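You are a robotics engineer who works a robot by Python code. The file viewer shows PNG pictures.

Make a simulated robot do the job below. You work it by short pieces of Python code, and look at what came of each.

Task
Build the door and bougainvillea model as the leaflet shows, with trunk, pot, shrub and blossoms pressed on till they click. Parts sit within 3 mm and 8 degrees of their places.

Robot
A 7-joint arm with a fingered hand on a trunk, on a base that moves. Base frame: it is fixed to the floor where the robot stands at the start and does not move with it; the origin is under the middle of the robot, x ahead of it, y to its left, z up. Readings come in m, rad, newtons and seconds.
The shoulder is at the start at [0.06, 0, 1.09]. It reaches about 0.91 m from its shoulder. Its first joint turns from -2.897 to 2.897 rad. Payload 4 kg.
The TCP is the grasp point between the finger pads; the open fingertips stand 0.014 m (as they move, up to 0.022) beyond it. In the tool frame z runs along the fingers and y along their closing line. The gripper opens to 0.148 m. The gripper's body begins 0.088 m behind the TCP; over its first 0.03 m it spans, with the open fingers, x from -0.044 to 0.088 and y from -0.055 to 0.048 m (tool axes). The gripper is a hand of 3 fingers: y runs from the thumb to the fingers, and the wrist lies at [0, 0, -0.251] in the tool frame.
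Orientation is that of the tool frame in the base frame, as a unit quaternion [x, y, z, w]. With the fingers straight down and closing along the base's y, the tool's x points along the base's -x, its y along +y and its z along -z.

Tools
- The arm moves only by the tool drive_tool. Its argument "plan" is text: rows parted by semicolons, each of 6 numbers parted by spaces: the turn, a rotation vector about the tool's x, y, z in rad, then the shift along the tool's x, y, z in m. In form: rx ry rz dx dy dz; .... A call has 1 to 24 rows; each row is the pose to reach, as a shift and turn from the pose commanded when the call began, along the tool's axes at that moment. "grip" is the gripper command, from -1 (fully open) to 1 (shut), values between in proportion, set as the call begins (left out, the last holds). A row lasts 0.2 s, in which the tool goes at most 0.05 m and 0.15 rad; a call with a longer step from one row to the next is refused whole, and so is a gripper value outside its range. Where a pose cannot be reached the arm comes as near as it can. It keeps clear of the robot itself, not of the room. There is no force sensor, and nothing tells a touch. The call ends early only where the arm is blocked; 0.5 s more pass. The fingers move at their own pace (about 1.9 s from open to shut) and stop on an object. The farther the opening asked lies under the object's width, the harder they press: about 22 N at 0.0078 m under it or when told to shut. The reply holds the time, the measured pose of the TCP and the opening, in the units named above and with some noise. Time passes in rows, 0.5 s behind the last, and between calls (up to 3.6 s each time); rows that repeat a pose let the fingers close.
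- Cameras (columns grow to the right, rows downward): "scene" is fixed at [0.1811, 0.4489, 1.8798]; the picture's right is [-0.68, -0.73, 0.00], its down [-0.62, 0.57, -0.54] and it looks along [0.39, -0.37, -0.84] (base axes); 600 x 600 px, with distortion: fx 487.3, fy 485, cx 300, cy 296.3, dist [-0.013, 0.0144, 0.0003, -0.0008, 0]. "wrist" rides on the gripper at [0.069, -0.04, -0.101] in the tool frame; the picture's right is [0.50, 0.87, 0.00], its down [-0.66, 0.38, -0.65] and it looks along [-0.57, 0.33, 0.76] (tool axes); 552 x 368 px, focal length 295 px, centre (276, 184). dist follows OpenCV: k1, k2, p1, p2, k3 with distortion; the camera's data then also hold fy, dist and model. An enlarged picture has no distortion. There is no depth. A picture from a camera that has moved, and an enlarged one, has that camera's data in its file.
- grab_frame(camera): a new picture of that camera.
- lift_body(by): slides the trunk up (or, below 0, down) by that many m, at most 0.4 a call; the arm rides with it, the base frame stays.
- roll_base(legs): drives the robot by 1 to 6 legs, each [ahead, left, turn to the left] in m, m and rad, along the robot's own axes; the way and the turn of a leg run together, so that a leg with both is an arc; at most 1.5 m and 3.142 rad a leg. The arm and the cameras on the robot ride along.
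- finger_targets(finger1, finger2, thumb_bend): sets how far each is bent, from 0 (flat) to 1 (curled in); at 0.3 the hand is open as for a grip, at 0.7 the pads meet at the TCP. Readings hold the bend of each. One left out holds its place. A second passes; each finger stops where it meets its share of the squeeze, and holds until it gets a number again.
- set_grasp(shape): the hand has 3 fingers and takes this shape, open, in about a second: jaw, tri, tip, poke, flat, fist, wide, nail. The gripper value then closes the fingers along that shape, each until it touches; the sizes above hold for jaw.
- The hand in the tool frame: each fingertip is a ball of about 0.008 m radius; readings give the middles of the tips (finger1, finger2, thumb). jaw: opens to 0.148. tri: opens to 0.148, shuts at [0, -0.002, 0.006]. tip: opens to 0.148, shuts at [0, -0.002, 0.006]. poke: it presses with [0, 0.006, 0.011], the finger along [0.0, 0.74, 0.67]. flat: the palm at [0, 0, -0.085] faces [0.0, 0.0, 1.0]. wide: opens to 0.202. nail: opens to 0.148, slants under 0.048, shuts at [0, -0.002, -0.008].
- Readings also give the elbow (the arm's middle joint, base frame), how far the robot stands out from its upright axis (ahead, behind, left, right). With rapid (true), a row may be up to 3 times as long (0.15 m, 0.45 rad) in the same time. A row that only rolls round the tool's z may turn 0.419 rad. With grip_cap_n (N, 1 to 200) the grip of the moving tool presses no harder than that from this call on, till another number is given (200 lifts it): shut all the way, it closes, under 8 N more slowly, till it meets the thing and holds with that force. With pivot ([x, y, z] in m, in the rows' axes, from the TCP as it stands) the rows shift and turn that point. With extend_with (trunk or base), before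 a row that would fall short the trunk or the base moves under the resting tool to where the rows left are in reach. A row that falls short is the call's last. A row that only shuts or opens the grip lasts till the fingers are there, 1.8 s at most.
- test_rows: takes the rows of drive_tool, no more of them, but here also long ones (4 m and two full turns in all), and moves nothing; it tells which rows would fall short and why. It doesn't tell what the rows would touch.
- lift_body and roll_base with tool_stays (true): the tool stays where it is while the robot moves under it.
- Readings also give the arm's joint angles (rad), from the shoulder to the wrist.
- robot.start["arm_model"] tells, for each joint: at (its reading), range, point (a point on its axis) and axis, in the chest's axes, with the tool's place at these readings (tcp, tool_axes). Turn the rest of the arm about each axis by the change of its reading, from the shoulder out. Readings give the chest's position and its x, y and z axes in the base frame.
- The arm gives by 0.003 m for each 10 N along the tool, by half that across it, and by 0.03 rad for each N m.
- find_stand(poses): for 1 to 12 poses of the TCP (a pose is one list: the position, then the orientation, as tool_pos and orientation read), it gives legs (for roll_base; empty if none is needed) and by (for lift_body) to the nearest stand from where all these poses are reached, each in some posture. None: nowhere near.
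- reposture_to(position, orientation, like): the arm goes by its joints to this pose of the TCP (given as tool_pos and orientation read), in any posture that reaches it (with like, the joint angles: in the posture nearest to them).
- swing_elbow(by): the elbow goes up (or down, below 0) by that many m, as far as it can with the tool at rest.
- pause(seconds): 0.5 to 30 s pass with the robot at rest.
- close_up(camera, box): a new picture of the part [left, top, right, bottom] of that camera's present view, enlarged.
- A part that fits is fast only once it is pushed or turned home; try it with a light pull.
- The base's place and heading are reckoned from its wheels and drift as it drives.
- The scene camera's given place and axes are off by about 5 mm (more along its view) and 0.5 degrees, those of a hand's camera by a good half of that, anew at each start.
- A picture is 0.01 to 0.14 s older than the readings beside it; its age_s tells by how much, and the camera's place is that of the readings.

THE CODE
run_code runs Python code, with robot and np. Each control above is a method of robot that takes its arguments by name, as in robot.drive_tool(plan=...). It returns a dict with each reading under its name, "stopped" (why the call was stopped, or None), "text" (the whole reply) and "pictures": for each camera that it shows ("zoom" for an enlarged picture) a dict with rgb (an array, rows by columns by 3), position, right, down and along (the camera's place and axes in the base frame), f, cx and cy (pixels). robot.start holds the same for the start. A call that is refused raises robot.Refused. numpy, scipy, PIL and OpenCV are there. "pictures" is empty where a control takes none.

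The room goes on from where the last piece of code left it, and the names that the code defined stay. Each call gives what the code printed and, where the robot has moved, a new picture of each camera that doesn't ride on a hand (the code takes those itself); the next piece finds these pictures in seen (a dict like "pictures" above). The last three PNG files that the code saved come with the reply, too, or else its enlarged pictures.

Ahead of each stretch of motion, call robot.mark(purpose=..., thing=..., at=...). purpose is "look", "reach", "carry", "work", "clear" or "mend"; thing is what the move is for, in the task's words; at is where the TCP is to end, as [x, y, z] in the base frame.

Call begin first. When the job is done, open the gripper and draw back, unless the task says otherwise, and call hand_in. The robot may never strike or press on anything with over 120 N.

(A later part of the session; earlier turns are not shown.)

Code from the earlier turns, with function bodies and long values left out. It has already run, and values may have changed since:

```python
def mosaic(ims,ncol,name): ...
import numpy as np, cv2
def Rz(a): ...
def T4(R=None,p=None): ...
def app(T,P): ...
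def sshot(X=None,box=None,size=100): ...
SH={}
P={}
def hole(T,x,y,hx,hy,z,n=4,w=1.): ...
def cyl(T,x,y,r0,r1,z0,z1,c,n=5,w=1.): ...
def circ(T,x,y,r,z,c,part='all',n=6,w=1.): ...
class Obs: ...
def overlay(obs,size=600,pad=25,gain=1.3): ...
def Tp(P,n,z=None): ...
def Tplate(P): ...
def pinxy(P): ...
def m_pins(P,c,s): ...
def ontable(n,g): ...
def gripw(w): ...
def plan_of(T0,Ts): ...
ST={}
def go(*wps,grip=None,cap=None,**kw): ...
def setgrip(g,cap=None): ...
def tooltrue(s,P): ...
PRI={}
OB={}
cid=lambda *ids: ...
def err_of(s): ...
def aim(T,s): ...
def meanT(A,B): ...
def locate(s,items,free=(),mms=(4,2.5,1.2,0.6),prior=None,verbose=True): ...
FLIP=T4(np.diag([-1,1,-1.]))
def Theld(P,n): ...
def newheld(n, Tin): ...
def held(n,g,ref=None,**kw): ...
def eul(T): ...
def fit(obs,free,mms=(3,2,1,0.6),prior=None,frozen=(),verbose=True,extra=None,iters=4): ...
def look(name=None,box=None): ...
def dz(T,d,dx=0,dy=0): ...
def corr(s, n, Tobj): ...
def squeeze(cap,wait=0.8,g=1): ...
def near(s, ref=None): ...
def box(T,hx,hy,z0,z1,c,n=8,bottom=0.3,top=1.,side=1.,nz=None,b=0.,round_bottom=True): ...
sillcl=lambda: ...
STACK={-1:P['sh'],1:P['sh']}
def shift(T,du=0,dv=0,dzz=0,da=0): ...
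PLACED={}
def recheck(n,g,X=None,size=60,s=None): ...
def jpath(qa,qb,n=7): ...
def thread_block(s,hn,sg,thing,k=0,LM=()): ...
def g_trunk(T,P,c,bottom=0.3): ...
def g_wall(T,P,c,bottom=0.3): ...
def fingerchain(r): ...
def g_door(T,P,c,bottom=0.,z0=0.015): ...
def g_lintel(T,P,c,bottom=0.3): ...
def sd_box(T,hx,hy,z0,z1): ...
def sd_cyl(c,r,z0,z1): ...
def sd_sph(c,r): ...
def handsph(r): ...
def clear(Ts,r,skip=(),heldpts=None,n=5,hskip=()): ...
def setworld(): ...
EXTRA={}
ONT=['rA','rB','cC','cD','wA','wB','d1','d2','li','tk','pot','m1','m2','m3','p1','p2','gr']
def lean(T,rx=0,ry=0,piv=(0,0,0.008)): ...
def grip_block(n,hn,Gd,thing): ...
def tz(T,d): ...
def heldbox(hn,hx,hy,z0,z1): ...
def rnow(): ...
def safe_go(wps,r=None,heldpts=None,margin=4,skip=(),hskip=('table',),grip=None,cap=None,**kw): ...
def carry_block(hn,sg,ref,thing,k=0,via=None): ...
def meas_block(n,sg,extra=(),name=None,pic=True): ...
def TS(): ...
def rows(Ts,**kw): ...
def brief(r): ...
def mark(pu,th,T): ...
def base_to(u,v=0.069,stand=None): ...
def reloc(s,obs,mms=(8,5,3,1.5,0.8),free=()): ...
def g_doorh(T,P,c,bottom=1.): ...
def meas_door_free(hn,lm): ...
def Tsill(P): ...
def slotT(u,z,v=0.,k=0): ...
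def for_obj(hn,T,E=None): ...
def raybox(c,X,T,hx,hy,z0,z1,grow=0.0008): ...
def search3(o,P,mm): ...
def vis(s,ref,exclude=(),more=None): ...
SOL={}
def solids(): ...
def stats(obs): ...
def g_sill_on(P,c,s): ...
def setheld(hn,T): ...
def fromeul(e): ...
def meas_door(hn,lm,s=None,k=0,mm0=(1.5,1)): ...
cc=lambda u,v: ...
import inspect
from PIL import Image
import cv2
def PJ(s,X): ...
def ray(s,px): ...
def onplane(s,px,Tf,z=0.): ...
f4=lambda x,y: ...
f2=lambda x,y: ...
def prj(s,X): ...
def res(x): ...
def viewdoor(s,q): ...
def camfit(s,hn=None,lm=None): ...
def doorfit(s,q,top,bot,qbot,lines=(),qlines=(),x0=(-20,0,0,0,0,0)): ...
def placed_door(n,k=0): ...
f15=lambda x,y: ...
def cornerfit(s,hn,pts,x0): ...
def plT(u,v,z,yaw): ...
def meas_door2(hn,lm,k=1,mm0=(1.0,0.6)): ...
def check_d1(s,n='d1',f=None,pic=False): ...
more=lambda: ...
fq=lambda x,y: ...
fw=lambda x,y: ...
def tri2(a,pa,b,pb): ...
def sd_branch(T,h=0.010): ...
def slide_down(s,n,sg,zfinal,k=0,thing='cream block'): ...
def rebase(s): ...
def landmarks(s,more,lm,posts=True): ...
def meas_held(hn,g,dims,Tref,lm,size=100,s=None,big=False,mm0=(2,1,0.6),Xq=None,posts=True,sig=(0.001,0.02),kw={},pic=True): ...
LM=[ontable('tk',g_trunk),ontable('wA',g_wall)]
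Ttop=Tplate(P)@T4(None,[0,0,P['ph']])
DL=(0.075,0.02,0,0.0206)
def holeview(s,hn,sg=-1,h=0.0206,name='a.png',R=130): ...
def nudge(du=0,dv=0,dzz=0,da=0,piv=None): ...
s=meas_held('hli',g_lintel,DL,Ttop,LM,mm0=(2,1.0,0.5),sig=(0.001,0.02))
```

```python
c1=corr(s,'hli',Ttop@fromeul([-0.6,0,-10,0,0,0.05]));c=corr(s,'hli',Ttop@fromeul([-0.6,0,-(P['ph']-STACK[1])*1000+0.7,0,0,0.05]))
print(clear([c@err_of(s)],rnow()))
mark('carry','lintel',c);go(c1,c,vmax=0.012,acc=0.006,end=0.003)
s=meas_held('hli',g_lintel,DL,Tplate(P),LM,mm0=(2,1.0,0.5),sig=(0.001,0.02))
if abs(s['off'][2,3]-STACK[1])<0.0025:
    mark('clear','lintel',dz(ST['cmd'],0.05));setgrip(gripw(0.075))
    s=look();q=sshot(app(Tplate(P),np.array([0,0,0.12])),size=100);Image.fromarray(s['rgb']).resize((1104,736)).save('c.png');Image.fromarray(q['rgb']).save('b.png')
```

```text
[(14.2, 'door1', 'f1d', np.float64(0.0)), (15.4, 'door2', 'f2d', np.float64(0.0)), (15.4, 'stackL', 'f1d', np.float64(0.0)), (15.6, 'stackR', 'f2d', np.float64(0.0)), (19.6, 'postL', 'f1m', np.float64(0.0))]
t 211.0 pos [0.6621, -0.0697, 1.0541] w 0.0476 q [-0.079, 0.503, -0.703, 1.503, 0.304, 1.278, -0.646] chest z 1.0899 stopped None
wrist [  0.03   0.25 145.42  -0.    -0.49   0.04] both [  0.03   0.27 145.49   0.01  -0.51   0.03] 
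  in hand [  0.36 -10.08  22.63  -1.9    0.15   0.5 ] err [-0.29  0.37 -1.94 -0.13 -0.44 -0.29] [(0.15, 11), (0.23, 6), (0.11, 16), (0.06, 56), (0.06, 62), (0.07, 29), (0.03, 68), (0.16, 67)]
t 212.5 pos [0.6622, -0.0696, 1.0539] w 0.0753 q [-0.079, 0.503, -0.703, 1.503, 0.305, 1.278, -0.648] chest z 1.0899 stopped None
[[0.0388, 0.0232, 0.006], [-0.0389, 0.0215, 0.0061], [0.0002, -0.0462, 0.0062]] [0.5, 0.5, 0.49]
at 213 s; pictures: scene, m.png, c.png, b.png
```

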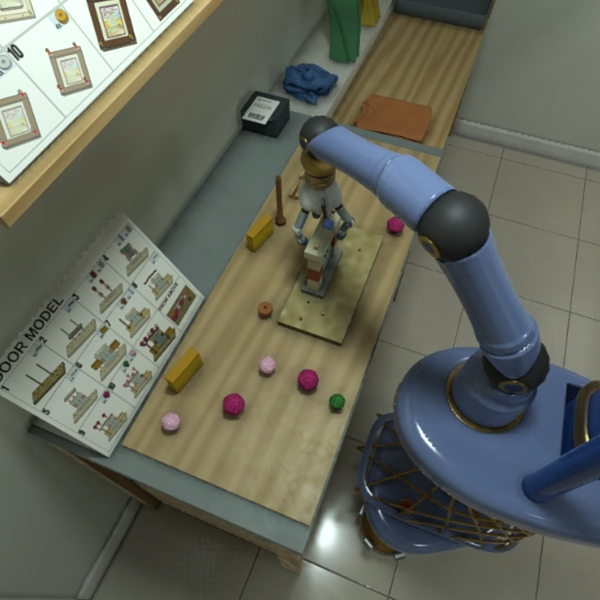

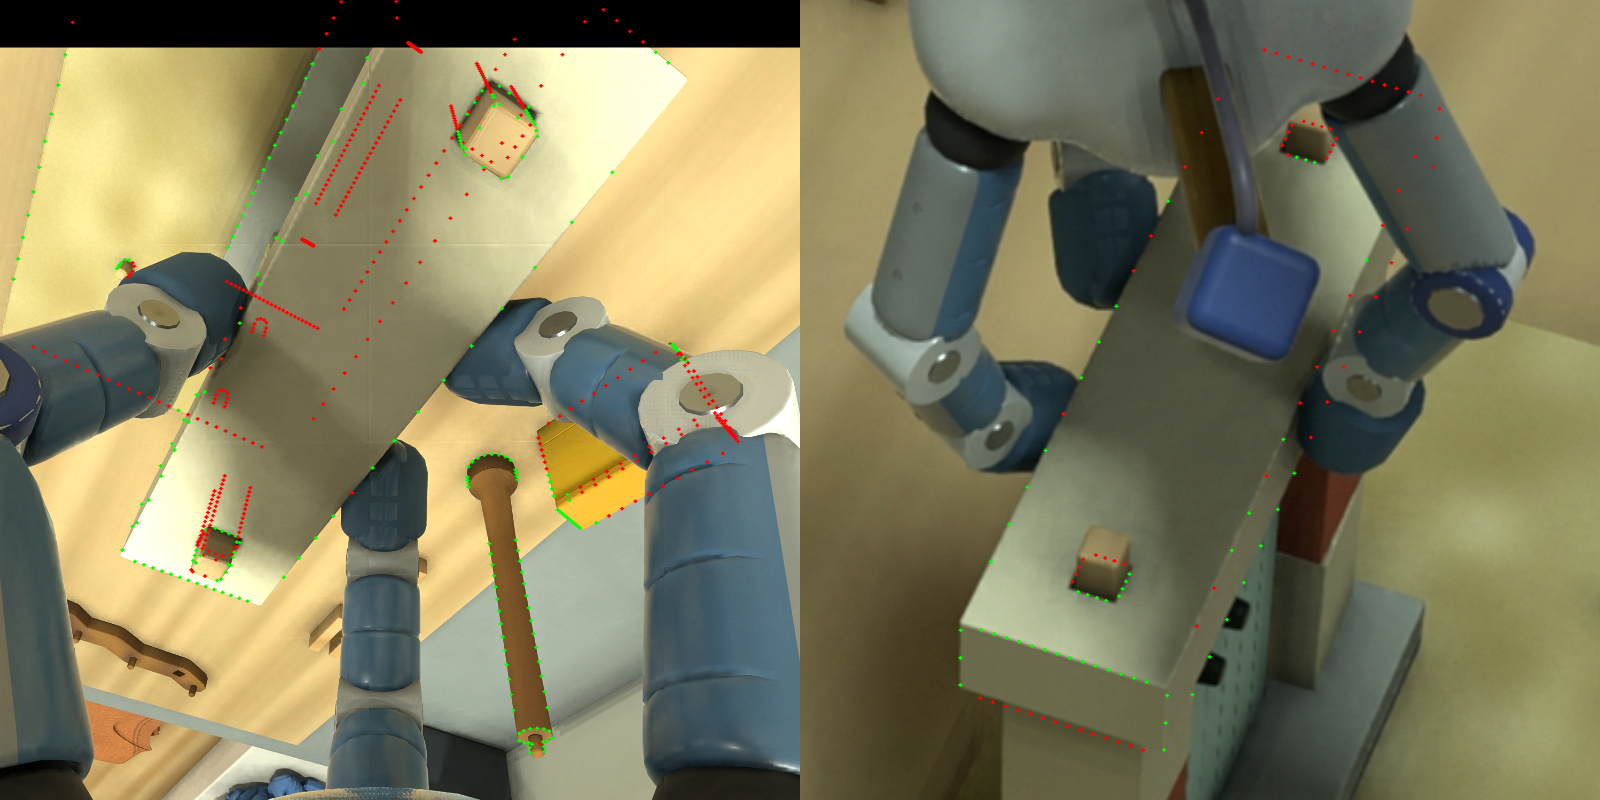

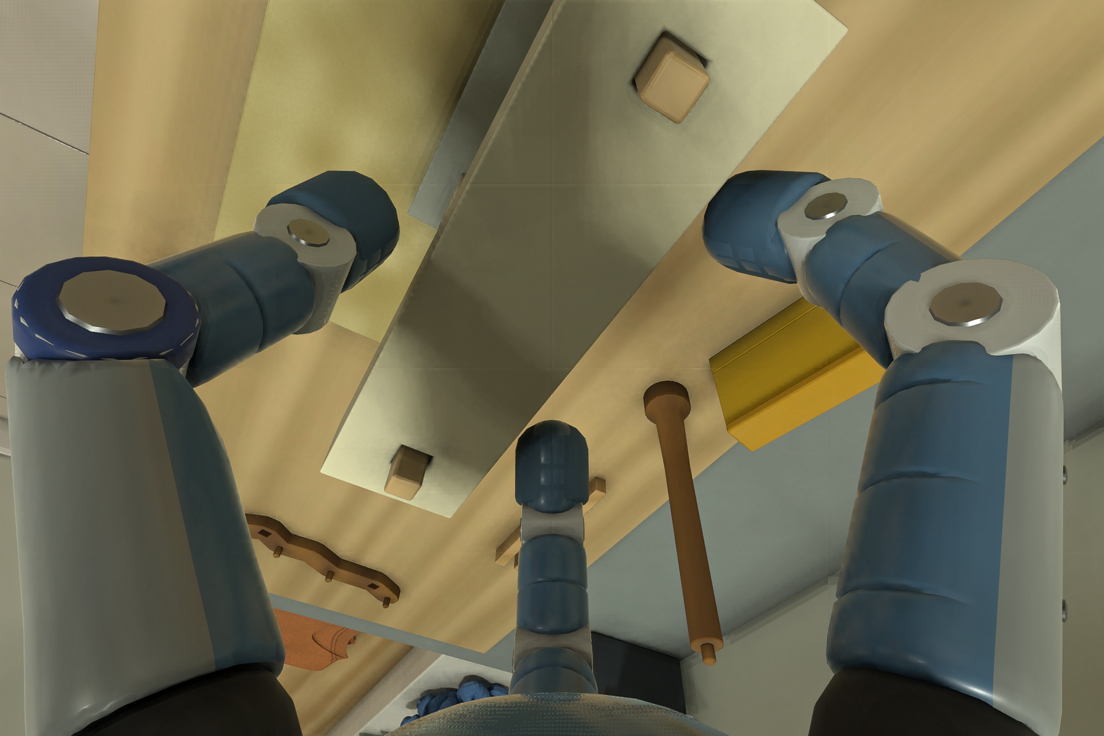

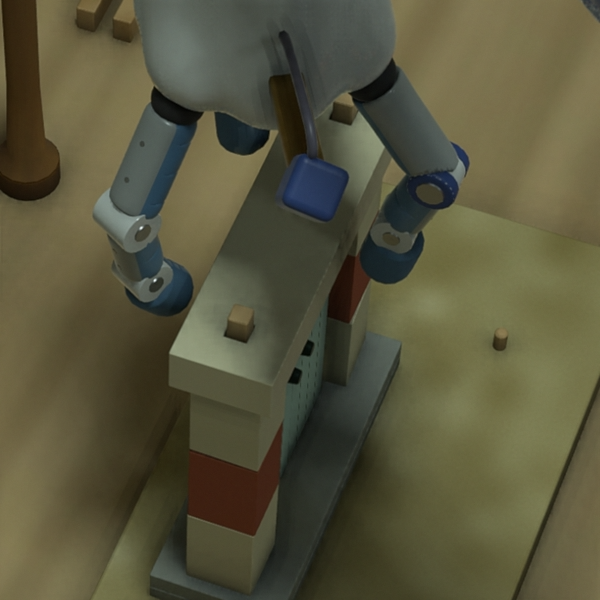

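```python
P['lpz']=0.1452
Tli=lambda P:Tplate(P)@T4(None,[0,0,P['lpz']])
PLACED['lintel']=(Tli,lambda P,c,s:box(Tli(P),P['lhx'],P['lhy'],0,P['lh'],c,bottom=1.,n=12,nz=4,b=0.0004))
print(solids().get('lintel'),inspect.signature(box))
SOL['lintel']=lambda:(Tli(P),P['lhx'],P['lhy'],0,P['lh'])
EXTRA['lintel']=sd_box(Tli(P),0.0752,0.0202,0,0.0206);setworld()
def wallgrasp(Tw,sg,off,tilt,zg,yoff=0.006):
    # Tw wall frame (x along U); sg=-1: outer side is -x (tool y=+y), +1: outer side is +x (tool y=-y)
    R=Tw@T4(Rz(0 if sg<0 else np.pi))
    return R@T4(None,[-off,yoff,zg])@fromeul([0,0,0,0,-tilt,0])@FLIP
print(eul(FLIP),np.round(FLIP,2))
for off in (0,0.01,0.02):
  for tilt in (0,8,15,22):
    T=wallgrasp(Tplate(P)@T4(None,[-0.121,0,0]),-1,off,tilt,0.055)
    print(off,tilt,[[(a,b,c) for a,b,c,d in clear([T,dz(T,0.03),dz(T,0.06)],r_,n=2)] for r_ in (0.02,0.034)])
```

```text
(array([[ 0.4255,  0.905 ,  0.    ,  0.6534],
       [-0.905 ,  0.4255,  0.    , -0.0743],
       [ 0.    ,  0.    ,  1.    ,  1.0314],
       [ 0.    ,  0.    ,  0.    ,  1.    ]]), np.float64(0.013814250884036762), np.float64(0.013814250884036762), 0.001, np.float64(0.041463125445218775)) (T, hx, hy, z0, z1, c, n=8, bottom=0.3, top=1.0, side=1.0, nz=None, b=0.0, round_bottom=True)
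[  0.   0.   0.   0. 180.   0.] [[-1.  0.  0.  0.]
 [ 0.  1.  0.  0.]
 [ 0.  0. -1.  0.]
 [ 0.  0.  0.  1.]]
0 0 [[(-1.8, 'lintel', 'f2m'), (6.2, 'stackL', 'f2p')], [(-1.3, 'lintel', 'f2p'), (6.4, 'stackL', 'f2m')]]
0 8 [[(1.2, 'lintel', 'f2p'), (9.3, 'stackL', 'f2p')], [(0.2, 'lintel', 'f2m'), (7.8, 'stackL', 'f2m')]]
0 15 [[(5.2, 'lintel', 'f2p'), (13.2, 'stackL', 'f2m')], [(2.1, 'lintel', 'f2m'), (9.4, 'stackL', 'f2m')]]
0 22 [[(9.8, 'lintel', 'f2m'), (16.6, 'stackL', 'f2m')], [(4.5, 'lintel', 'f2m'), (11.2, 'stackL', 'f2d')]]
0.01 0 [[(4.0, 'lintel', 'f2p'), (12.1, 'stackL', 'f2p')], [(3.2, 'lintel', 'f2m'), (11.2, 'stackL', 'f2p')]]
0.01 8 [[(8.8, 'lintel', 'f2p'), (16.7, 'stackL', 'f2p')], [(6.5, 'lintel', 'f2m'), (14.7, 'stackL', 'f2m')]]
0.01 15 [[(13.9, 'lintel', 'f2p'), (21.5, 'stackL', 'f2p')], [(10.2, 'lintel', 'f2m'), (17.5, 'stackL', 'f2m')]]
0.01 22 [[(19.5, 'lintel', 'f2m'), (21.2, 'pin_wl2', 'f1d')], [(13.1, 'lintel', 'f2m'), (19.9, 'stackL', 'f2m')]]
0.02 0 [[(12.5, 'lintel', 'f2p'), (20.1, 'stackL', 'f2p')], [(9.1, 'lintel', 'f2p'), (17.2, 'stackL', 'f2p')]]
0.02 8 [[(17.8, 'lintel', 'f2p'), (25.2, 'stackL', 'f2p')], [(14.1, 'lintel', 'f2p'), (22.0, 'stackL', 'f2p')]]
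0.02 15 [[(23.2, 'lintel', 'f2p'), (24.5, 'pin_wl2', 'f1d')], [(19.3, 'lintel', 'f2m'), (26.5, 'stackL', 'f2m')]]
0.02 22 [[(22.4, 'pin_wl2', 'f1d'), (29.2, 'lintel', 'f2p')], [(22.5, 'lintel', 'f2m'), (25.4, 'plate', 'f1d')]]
at 213 s; pictures: none, as the robot has not moved
```

```python
print(solids()['lintel'][1:])
o=recheck('wB',g_wall,size=70);mosaic([overlay(o,size=600)],1,'m.png')
for off,tilt in ((0.018,0),(0.015,6),(0.012,10)):
    Gd=wallgrasp(Tp(P,'wB'),-1,off,tilt,0.057)
    print(off,tilt,robot.test_rows(plan=plan_of(ST['cmd'],[dz(ST['cmd'],0.05),dz(Gd,0.08),dz(Gd,0.045),Gd]))['text'][:400],[(a,b,c) for a,b,c,d in clear([dz(Gd,0.045),Gd],0.034,n=4)])
```

```text
(np.float64(0.07469812040388439), np.float64(0.019803663661407792), 0, np.float64(0.02059833425570985))
wB moved [ 0.0198  0.0188 -0.2685] res 0.12546357812870262 110
0.018 0 would fall short: row 2 (row 2: the arm is stretched; short by 0.013 m and 0.0 rad; another posture of the arm reaches the last pose; with extend_with the robot looks for a place from which the rows are in reach)
fingertips at the last pose, as now bent (base frame): [[0.679, 0.396, 0.917], [0.696, 0.32, 0.917], [0.621, 0.342, 0.917]] [(1.2, 'wB', 'f2d'), (38.5, 'table', 'f1d'), (52.5, 'leaflet', 'f1d'), (57.5, 'p2', 'thd')]
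0.015 6 would fall short: row 2, 3, 4 (row 2: the arm is stretched; short by 0.03 m and 0.017 rad; the last pose is in reach with the trunk moved by 0.05 m; with extend_with the robot looks for a place from which the rows are in reach)
fingertips at the last pose, as now bent (base frame): [[0.68, 0.392, 0.913], [0.697, 0.317, 0.921], [0.622, 0.339, 0.917]] [(1.2, 'wB', 'f2d'), (35.3, 'table', 'f1d'), (51.7, 'leaflet', 'f1d'), (61.1, 'p2', 'thd')]
0.012 10 would fall short: row 2, 3, 4 (row 2: the arm is stretched; short by 0.04 m and 0.017 rad; no clear posture reaches the last pose from here; it does with the base 0.1 m ahead and 0.0 to the left; it does with the tool turned by [0.227, -0.14, 0.035] rad about the base axes; with extend_with the robot looks for a place from which the rows are in reach)
fingertips at the last pose, as now bent (base [(1.2, 'wB', 'f2d'), (33.2, 'table', 'f1d'), (51.4, 'leaflet', 'f1d'), (64.1, 'p2', 'thd')]
at 213 s; pictures: scene, m.png
```

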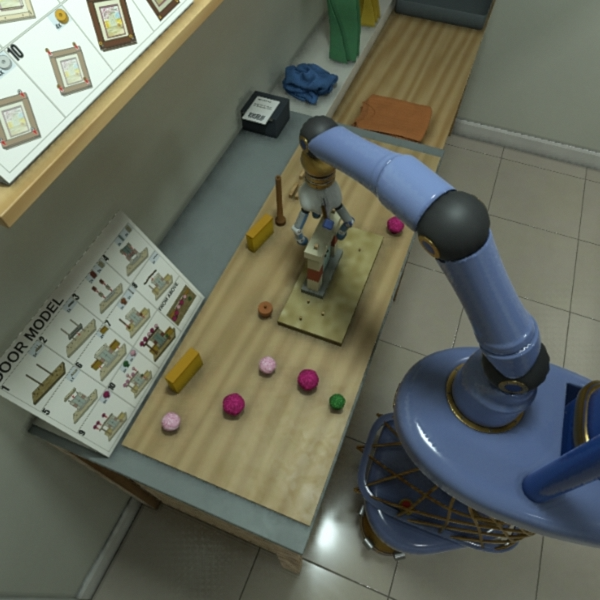

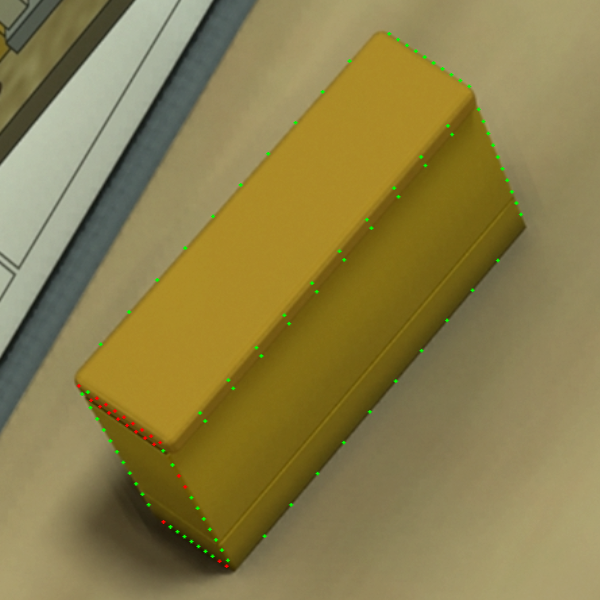

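```python
Gd=wallgrasp(Tp(P,'wB'),-1,0.016,0,0.057);pre=dz(Gd,0.034)
a=ST['cmd'].copy();up=dz(a,0.045);mid=meanT(up,pre);mid[2,3]=1.05
p2=shift(pre,0.015,-0.02,0.02)
mark('reach','wall',Gd)
safe_go([up,shift(up,-0.1,0.03,0.0),p2,pre],grip=gripw(0.068),margin=3,blend=0.04,acc=0.016)
s=look();o=locate(s,[('wB',ontable('wB',g_wall))],verbose=False,mms=(6,4,2.5,1.2,0.6));print(stats(o),'in tool',eul(np.linalg.inv(tooltrue(s,P))@Tp(P,'wB')@FLIP),'err',eul(err_of(s)))
mosaic([overlay(o,size=800,pad=100)],1,'m.png')
```

```text
clear [(3.0, 'lintel', 'f2d', 0.0), (12.6, 'stackL', 'f1d', 0.0), (12.8, 'stackR', 'f2d', 0.0), (15.0, 'wB', 'f2d', 1.0)]
t 215.6 pos [0.6661, 0.3487, 0.9586] w 0.0674 q [-0.384, 1.208, -0.538, 0.429, 0.492, 1.555, 0.4] chest z 1.0892 stopped None
[(0.1, 104)] in tool [-13.03  -6.49  91.63   0.2    0.08  -0.04] err [-2.85  0.18 -0.64 -0.2  -0.08  0.04]
at 216 s; pictures: scene, m.png
```

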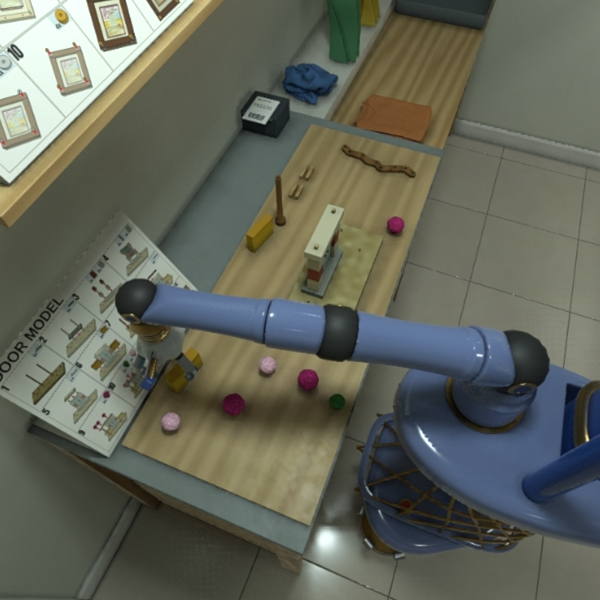

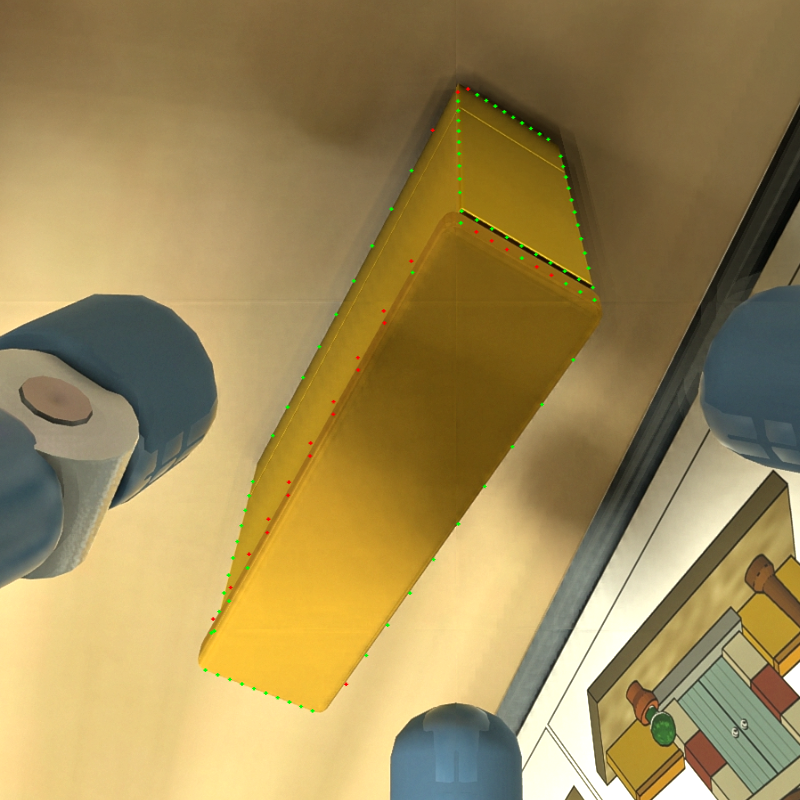

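```python
SH['wwall1']=s
x0,y0=950,100
Image.fromarray(cv2.resize(np.clip((s['rgb'][80:900,800:1400]/200.)**0.8*255,0,255).astype(np.uint8),None,fx=1.6,fy=1.6,interpolation=cv2.INTER_CUBIC)).save('a.png')
r_=box(np.eye(4),0.01,0.01,0,0.02,np.array([0.1,0.1,0.2]),b=0.001);print(type(r_),[np.shape(x) for x in r_] if isinstance(r_,(tuple,list)) else np.shape(r_))
r_=g_wall(np.eye(4),P,np.array([0.1,0.1,0.2]));print(type(r_),len(r_),[np.shape(x) for x in r_[:4]])
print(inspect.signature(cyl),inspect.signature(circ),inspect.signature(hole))
import dis
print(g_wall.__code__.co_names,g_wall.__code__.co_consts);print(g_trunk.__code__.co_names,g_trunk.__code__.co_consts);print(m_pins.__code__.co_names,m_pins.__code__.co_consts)
```

```text
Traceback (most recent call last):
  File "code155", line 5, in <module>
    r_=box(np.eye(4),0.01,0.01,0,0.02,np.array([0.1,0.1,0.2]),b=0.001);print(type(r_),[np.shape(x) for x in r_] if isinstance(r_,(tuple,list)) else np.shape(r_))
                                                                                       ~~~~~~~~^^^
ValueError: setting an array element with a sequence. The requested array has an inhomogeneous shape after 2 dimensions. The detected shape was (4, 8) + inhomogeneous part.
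at 216 s; pictures: a.png
```

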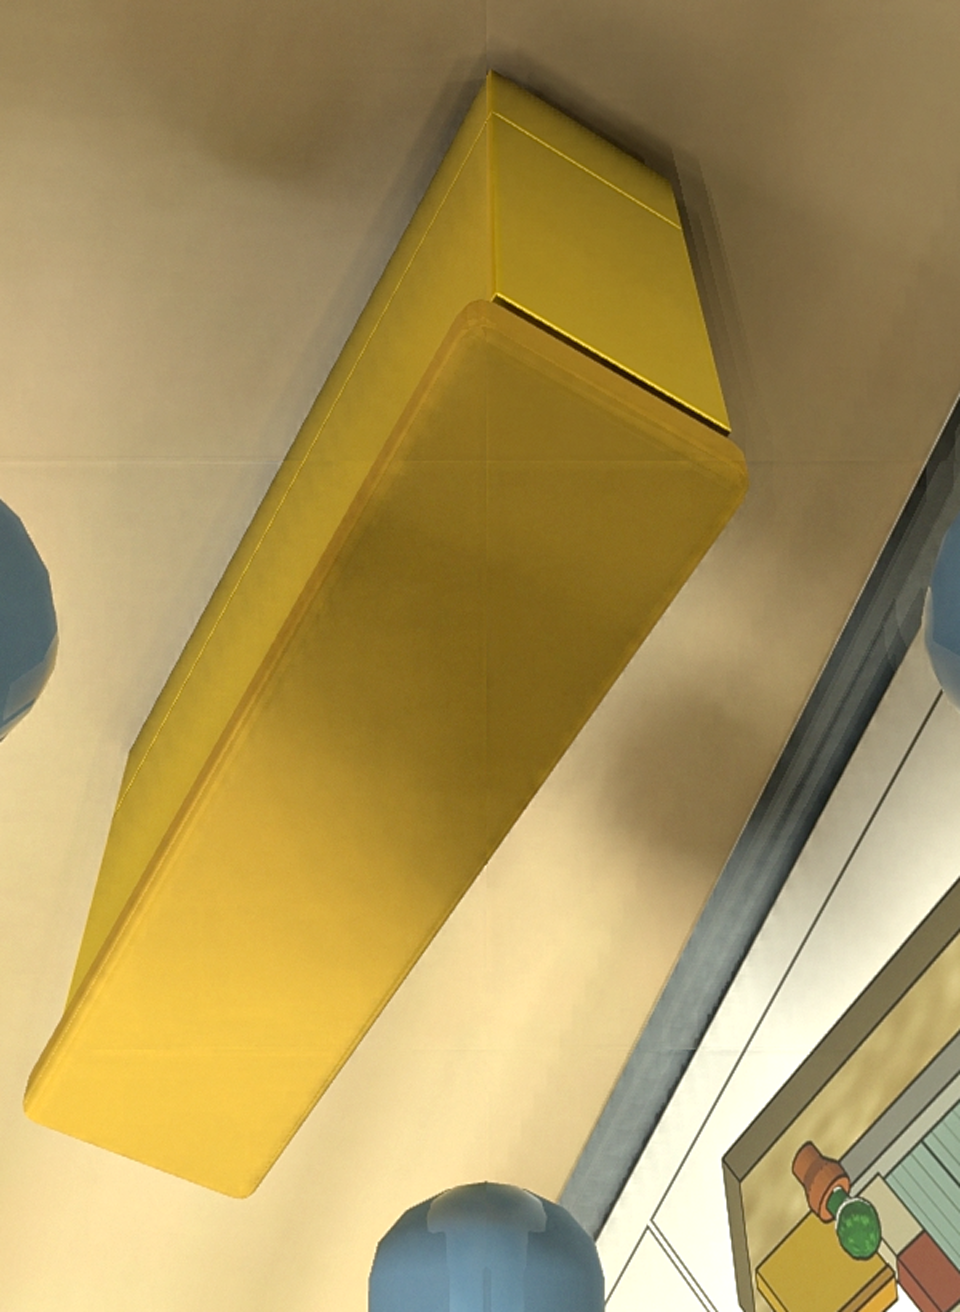

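```python
r_=box(np.eye(4),0.01,0.01,0,0.02,np.array([0.1,0.1,0.2]),b=0.001);print(type(r_),len(r_))
for e in r_[:2]: print(type(e),len(e),[ (np.shape(x) if not isinstance(x,list) else ('list',len(x))) for x in e]);
print(r_[0])
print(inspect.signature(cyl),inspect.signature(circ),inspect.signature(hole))
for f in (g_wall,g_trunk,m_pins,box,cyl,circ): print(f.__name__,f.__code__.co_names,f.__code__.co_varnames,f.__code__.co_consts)
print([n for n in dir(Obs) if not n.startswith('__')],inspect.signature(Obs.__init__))
```

```text
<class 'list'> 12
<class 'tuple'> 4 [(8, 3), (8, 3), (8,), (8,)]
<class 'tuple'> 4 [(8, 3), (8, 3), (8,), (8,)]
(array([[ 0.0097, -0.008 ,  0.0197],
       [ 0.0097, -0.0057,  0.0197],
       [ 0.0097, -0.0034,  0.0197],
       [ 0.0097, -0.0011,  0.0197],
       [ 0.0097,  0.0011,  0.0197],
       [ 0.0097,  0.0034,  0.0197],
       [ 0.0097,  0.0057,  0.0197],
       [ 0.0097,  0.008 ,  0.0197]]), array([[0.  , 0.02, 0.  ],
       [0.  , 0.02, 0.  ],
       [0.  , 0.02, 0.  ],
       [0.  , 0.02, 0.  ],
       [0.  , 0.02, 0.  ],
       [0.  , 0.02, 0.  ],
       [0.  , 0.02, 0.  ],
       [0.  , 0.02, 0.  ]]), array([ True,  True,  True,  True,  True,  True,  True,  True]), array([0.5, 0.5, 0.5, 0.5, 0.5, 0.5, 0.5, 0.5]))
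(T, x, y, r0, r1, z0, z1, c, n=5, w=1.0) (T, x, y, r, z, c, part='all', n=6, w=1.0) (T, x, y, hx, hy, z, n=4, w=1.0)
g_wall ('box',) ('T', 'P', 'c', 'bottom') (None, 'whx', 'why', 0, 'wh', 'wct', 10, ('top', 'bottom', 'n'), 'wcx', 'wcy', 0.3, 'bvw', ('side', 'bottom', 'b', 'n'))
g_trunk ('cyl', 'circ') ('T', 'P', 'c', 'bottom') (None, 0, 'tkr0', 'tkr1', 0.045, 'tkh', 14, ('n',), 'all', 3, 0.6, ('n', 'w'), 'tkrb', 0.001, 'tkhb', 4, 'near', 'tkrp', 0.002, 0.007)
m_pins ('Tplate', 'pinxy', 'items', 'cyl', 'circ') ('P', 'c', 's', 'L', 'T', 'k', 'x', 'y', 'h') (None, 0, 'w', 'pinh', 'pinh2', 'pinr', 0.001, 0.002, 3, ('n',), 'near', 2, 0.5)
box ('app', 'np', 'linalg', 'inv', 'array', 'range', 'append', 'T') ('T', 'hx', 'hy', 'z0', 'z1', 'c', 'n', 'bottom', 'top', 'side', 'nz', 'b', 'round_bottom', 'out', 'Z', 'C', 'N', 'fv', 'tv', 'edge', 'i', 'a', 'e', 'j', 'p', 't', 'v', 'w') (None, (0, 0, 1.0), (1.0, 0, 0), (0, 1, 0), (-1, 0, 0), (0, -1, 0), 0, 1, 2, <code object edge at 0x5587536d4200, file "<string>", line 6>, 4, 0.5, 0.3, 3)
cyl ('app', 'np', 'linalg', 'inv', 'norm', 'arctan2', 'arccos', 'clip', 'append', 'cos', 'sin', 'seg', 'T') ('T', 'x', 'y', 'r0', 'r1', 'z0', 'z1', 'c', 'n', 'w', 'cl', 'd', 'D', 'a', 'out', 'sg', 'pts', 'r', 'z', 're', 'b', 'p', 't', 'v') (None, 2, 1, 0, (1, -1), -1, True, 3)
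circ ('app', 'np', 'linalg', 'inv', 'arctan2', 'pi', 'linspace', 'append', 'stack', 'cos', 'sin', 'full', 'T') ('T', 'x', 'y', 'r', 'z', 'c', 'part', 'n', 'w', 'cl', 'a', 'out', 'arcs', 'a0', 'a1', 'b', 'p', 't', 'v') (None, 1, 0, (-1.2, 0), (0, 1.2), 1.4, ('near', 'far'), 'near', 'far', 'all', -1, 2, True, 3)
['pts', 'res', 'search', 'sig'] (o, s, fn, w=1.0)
at 216 s; pictures: none, as the robot has not moved
```

```python
def rbox(T,hx,hy,z0,z1,c,b,n=10,w=1.,nz=0,wbot=1.):
    # silhouettes of a box with rounded edges
    cl=app(np.linalg.inv(T),c);out=[];h=np.array([hx,hy,(z1-z0)/2]);m=np.array([0,0,(z0+z1)/2]);E=np.eye(3)
    for ax in range(3):
        if ax==2 and not nz: continue
        i,j=[k for k in range(3) if k!=ax]
        for si in(1,-1):
            for sj in(1,-1):
                nn=nz if ax==2 else n
                t=np.linspace(-0.85,0.85,nn)*(h[ax]-b);A=m+si*(h[i]-b)*E[i]+sj*(h[j]-b)*E[j]
                d=cl-A;di,dj=d[i]*si,d[j]*sj;D=np.hypot(di,dj);a0=np.arctan2(dj,di);da=np.arccos(np.clip(b/D,-1,1));best=None
                for a in(a0+da,a0-da):
                    a=(a+np.pi)%(2*np.pi)-np.pi;e=max(0,-a,a-np.pi/2)
                    if best is None or e<best[0]: best=(e,a)
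                a=np.clip(best[1],0,np.pi/2);p=A+b*(np.cos(a)*si*E[i]+np.sin(a)*sj*E[j])+t[:,None]*E[ax]
                ww=w*(wbot if(ax<2 and sj<0) else 1.)
                out.append((app(T,p),np.tile(T[:3,:3]@E[ax]*0.02,(nn,1)),np.full(nn,best[0]<1e-9 and ww>0),np.full(nn,float(ww))))
    return out
P.update(wcb=0.0015,wcz=0.058,wcy=0.012,wh=0.064)
def g_wall(T,P,c,bottom=0.3):
    L=box(T,P['whx'],P['why'],0,P['wcz']-0.007,c,top=0.,bottom=bottom,n=12,nz=10,b=0.0003)
    return L+rbox(T,P['wcx'],P['wcy'],P['wcz'],P['wh'],c,P['wcb'],n=12,wbot=0.5)
qB=SH.get('swB') or None
qA=sshot(np.array([P['wAx'],P['wAy'],P['zt']+0.03]),size=60)
qB=o_qB=[x for x in [recheck.__globals__.get('qB')] if x is not None]
print([k for k in SH if k.startswith('s')],[k for k in OB if 'wB' in k or 'wA' in k])
```

```text
['sdoor', 'sbranch', 'swall', 'sbase1', 'sbase2', 'sb3', 'sb4', 'sb5', 'sb6', 'sb7', 'shand', 's3', 's3b', 's3n', 's5', 's6', 's6b', 's6w', 's11', 's15', 'sw16', 'sw17', 'sw18', 'sw19', 's24', 'sd2', 'sbranch2'] [('w111', 'wB')]
at 216 s; pictures: 2206_zoom.png
```

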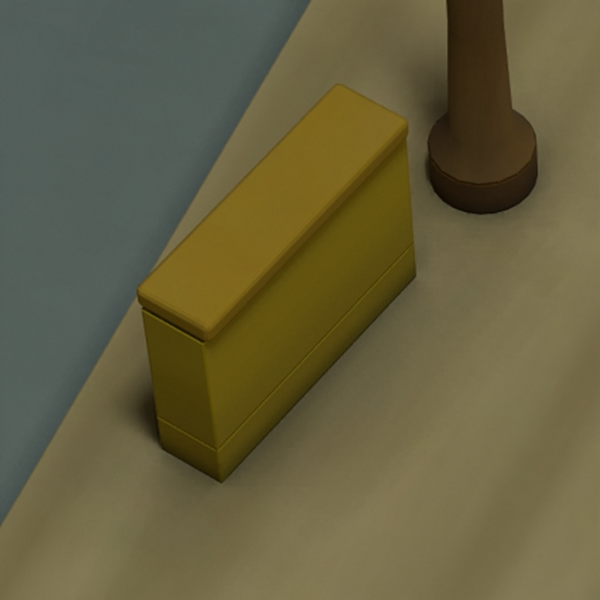

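```python
ow=Obs(s,ontable('wB',g_wall));oa=Obs(qA,ontable('wA',g_wall))
pr=dict(PRI);pr.update(whx=(0.043,0.0001),why=(0.010,0.0001),wh=(0.064,0.0003),wcz=(0.058,0.0005),wcb=(0.0015,0.0005))
fit([ow,oa],cid(s['id'])+['wAx','wAy','wAa','whx','why','wh','wcx','wcy','wcb','wcz'],mms=(1.5,1,0.6,0.4),prior=pr)
print('in tool',eul(np.linalg.inv(tooltrue(s,P))@Tp(P,'wB')@FLIP),'err',eul(err_of(s)))
mosaic([overlay([ow],size=800),overlay([oa],size=800)],2,'m.png')
```

```text
cw111_0=0.70(0.10)  cw111_1=-1.21(0.06)  cw111_2=0.81(0.15)  cw111_3=0.29(0.91)  cw111_4=-0.10(1.21)  cw111_5=0.74(0.70)  wAx=847.73(0.08)  wAy=-38.39(0.06)  wAa=-1361.85(1.43)  whx=42.98(0.06)  why=10.11(0.03)  wh=64.41(0.22)  wcx=42.96(0.13)  wcy=11.82(0.08)  wcb=0.82(0.37)  wcz=57.98(0.29)
med|res| mm, n: [(0.01, 102), (0.07, 102)]
in tool [-13.23  -6.29  92.62   0.39   0.3    0.13] err [-2.28 -0.37 -1.59 -0.39 -0.3  -0.13]
at 216 s; pictures: m.png
```

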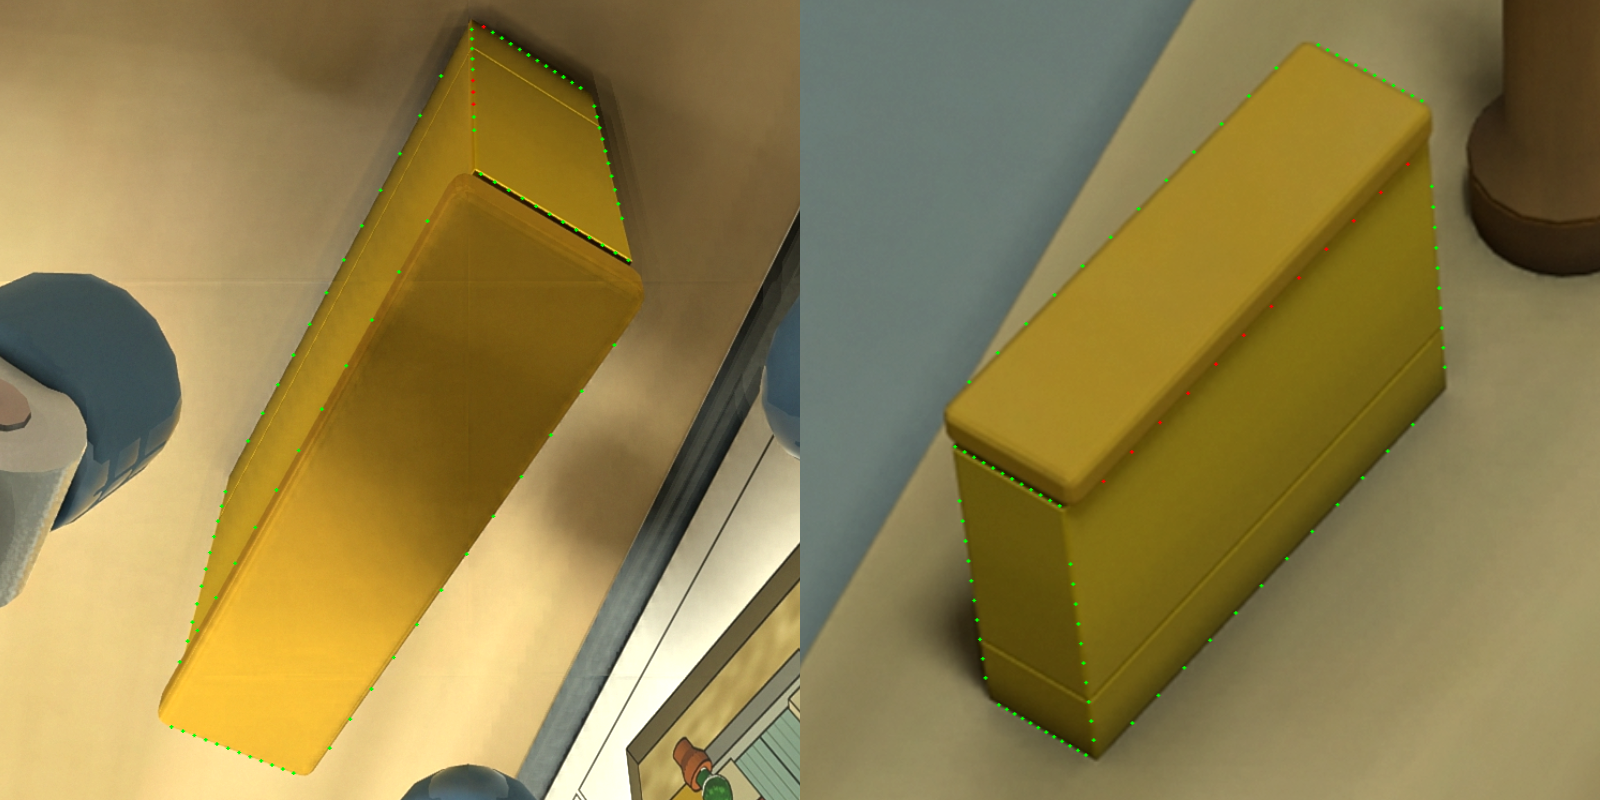

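```python
Gd=wallgrasp(Tp(P,'wB'),-1,0.016,0,0.056)
G=aim(Gd,s);go(G,acc=0.012,end=0.005)
s1=look();o=locate(s1,[('wB',ontable('wB',g_wall))],verbose=False);Tin=np.linalg.inv(tooltrue(s1,P))@Tp(P,'wB');print(stats(o),'in tool',eul(Tin@FLIP),'err',eul(err_of(s1)))
squeeze(10,0.7)
s=look();hp=newheld('hwB',Tin)
o=[Obs(near(s),held('hwB',g_wall))];fit(o,hp,mms=(4,2,1,0.6),verbose=False);print('in hand',eul(Theld(P,'hwB')@FLIP),stats(o))
mosaic([overlay(o,size=800,pad=100)],1,'m.png')
```

```text
t 216.8 pos [0.665, 0.3516, 0.9217] w 0.0674 q [-0.405, 1.218, -0.525, 0.527, 0.496, 1.457, 0.379] chest z 1.0892 stopped None
[(0.02, 99)] in tool [-16.83  -5.48  56.25   0.11  -0.26   0.11] err [-1.7  -1.04 -1.92 -0.5  -0.04 -0.24]
t 218.9 pos [0.6652, 0.3518, 0.922] w 0.0278 q [-0.405, 1.218, -0.525, 0.527, 0.496, 1.457, 0.379] chest z 1.0892 stopped None
219.6 [[0.0091, 0.0082, 0.005], [-0.0137, 0.0094, 0.0043], [-0.0001, -0.0241, 0.0064]] 0.0252
in hand [-17.43  -6.2   55.83  -1.34  -0.13  -0.82] [(0.02, 95)]
at 220 s; pictures: scene, m.png
```

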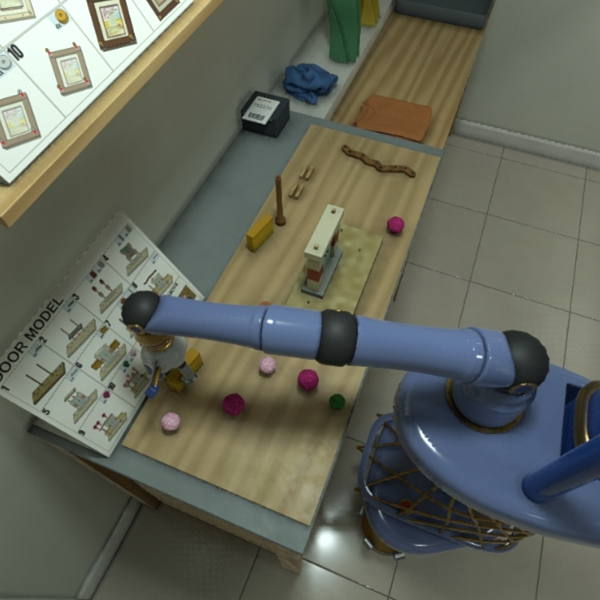

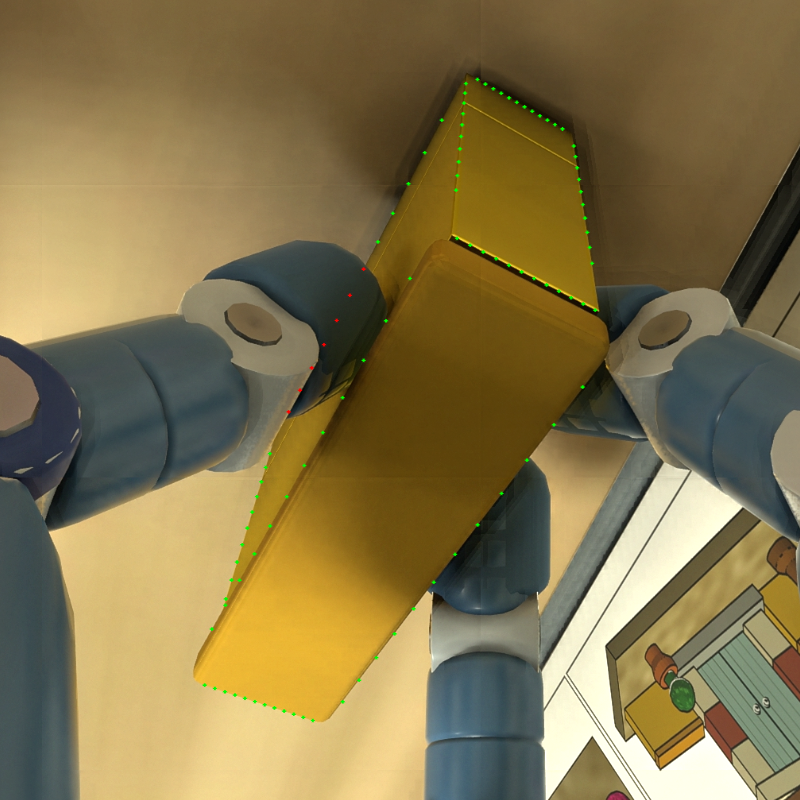

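```python
ONT.remove('wB');setworld()
TwL=Tplate(P)@T4(None,[-0.121,0,0])
mark('carry','wall',for_obj('hwB',TwL))
a=ST['cmd'].copy();go(dz(a,0.008),shift(a,0.004,-0.008,0.026),acc=0.008,vmax=0.02,blend=0.005);print(ST['r']['fingertips'])
s=look();o=[Obs(near(s),held('hwB',g_wall,bottom=1.))];fit(o,hp,mms=(5,3,2,1,0.6),verbose=False);print('in hand',eul(Theld(P,'hwB')@FLIP),stats(o))
mosaic([overlay(o,size=700,pad=100)],1,'m.png');print(pinxy(P),P['pinh'])
```

```text
t 220.8 pos [0.6604, 0.3456, 0.9478] w 0.0246 q [-0.412, 1.161, -0.525, 0.564, 0.483, 1.487, 0.368] chest z 1.0892 stopped None
[[0.0058, 0.0067, 0.0039], [-0.0112, 0.0068, 0.0028], [-0.0001, -0.0241, 0.0064]]
in hand [-22.28  -5.01  62.08  -2.79   0.47   2.85] [(0.07, 77)]
{'wl2': (np.float64(-0.14594108148121646), 0), 'wl1': (np.float64(-0.09595393669575865), 0), 'wr1': (np.float64(0.09595393669575865), 0), 'wr2': (np.float64(0.14594108148121646), 0), 'tr': (np.float64(-0.11504732745599042), np.float64(-0.043861003371019024)), 'pot': (np.float64(0.10000652576105086), np.float64(-0.06499798885904573))} 0.012
at 221 s; pictures: scene, m.png
```

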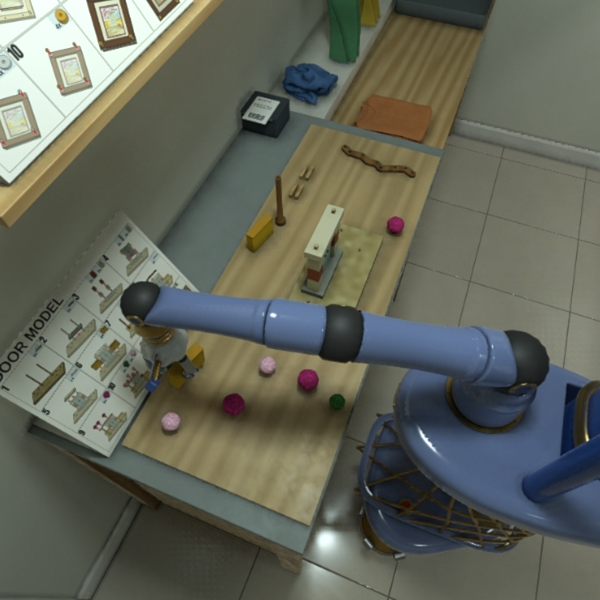

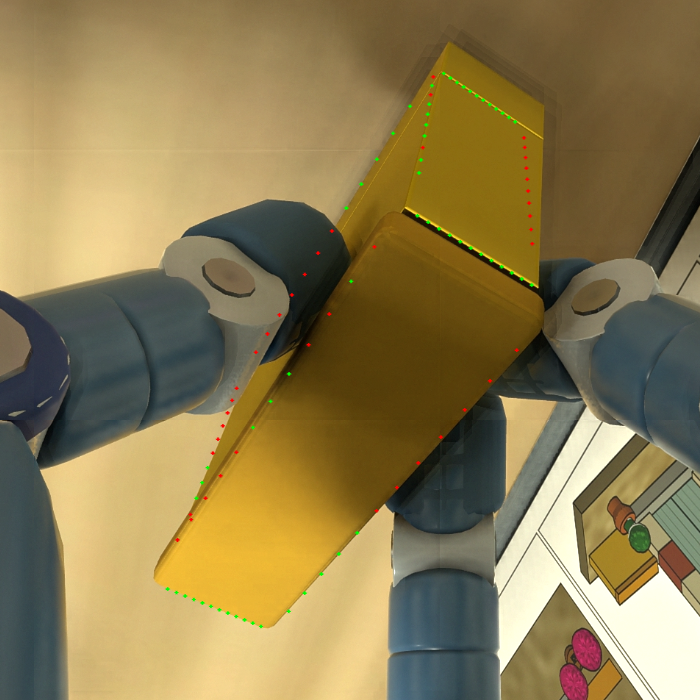

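```python
s=look();q=sshot(app(tooltrue(s,P)@Theld(P,'hwB'),np.array([0,0,0.03])),size=70)
Image.fromarray(cv2.resize(np.clip((s['rgb'][100:1100,600:1400]/200.)**0.8*255,0,255).astype(np.uint8),None,fx=1.25,fy=1.25,interpolation=cv2.INTER_CUBIC)).save('a.png');Image.fromarray(q['rgb']).save('b.png')
```

```text
at 221 s; pictures: a.png, b.png
```

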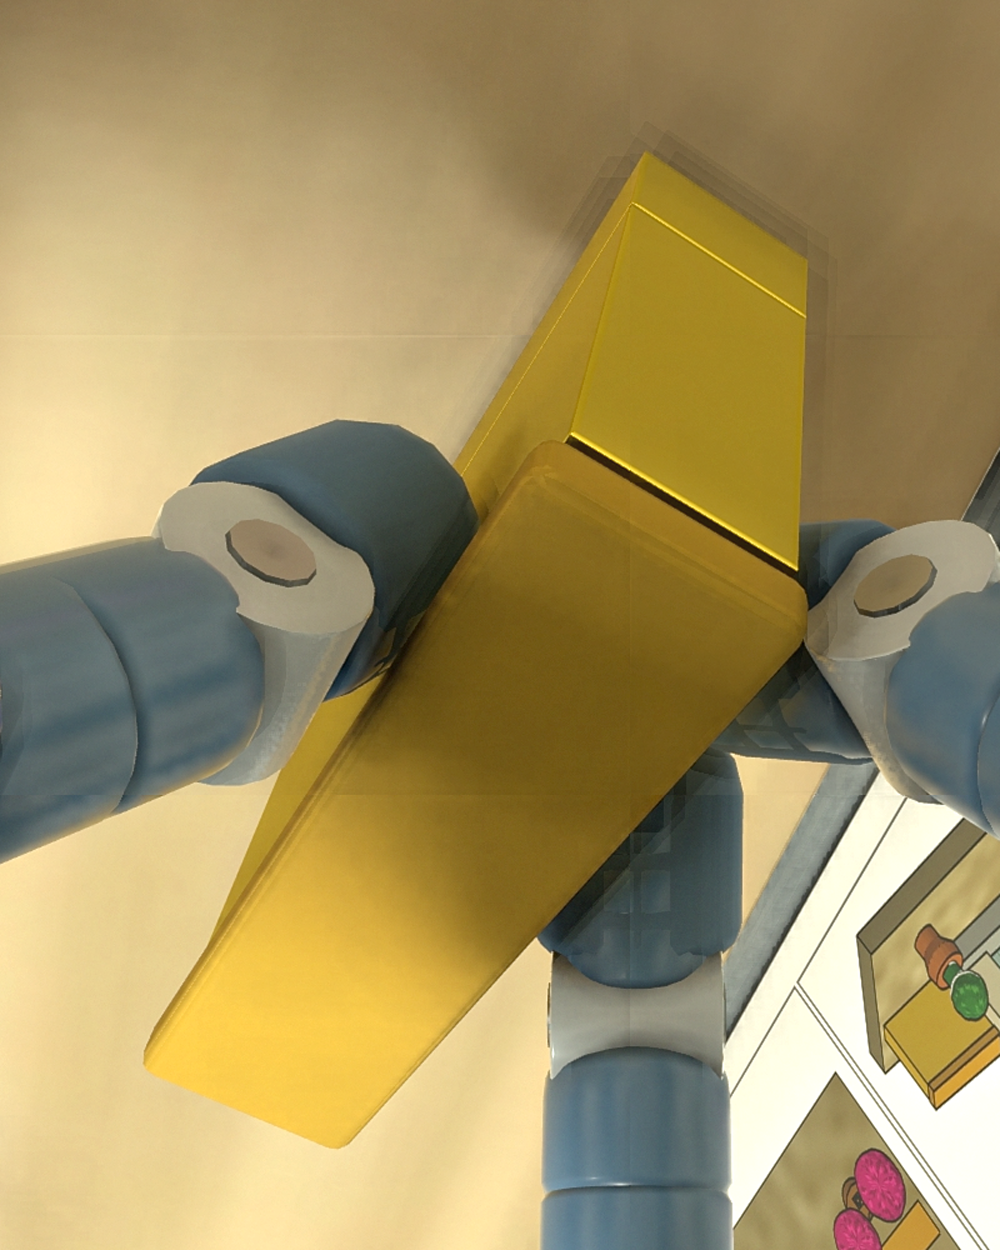

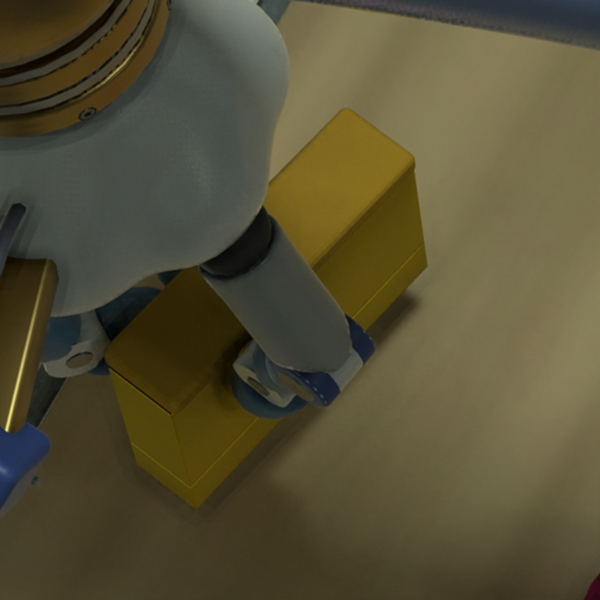

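```python
f125=lambda x,y:((x+0.5)/1.25-0.5+600,(y+0.5)/1.25-0.5+100)
wx,wy=0.043,0.010
cornerfit(s,'hwB',[([-wx,-wy,0],f125(646,152)),([-wx,wy,0],f125(807,259)),([-wx,-wy,0.058],f125(570,436)),([-wx,wy,0.058],f125(798,572)),([0.0425,-0.0115,0.0635],f125(144,1062)),([0.0425,0.0115,0.0635],f125(342,1148))],[-17,-6,56,0,0,0])
o=[Obs(near(s),held('hwB',g_wall,bottom=1.))];fit(o,hp,mms=(1.5,1,0.6),verbose=False);print('in hand',eul(Theld(P,'hwB')@FLIP),stats(o))
Tw=tooltrue(s,P)@Theld(P,'hwB');print(app(Tw,np.array([[-wx,0,0],[wx,0,0]]))[:,2]-P['zt'])
mosaic([overlay(o,size=700,pad=100)],1,'m.png')
```

```text
corner fit [-14.68  -5.57  56.55  -4.26   4.38   1.82] [-0.03 -0.11  0.05  0.15  0.   -0.03 -0.03  0.   -0.08  0.15  0.09 -0.17]
in hand [-14.59  -5.49  56.47  -4.4    4.15   1.79] [(0.02, 92)]
[0.0297 0.0234]
at 221 s; pictures: m.png
```

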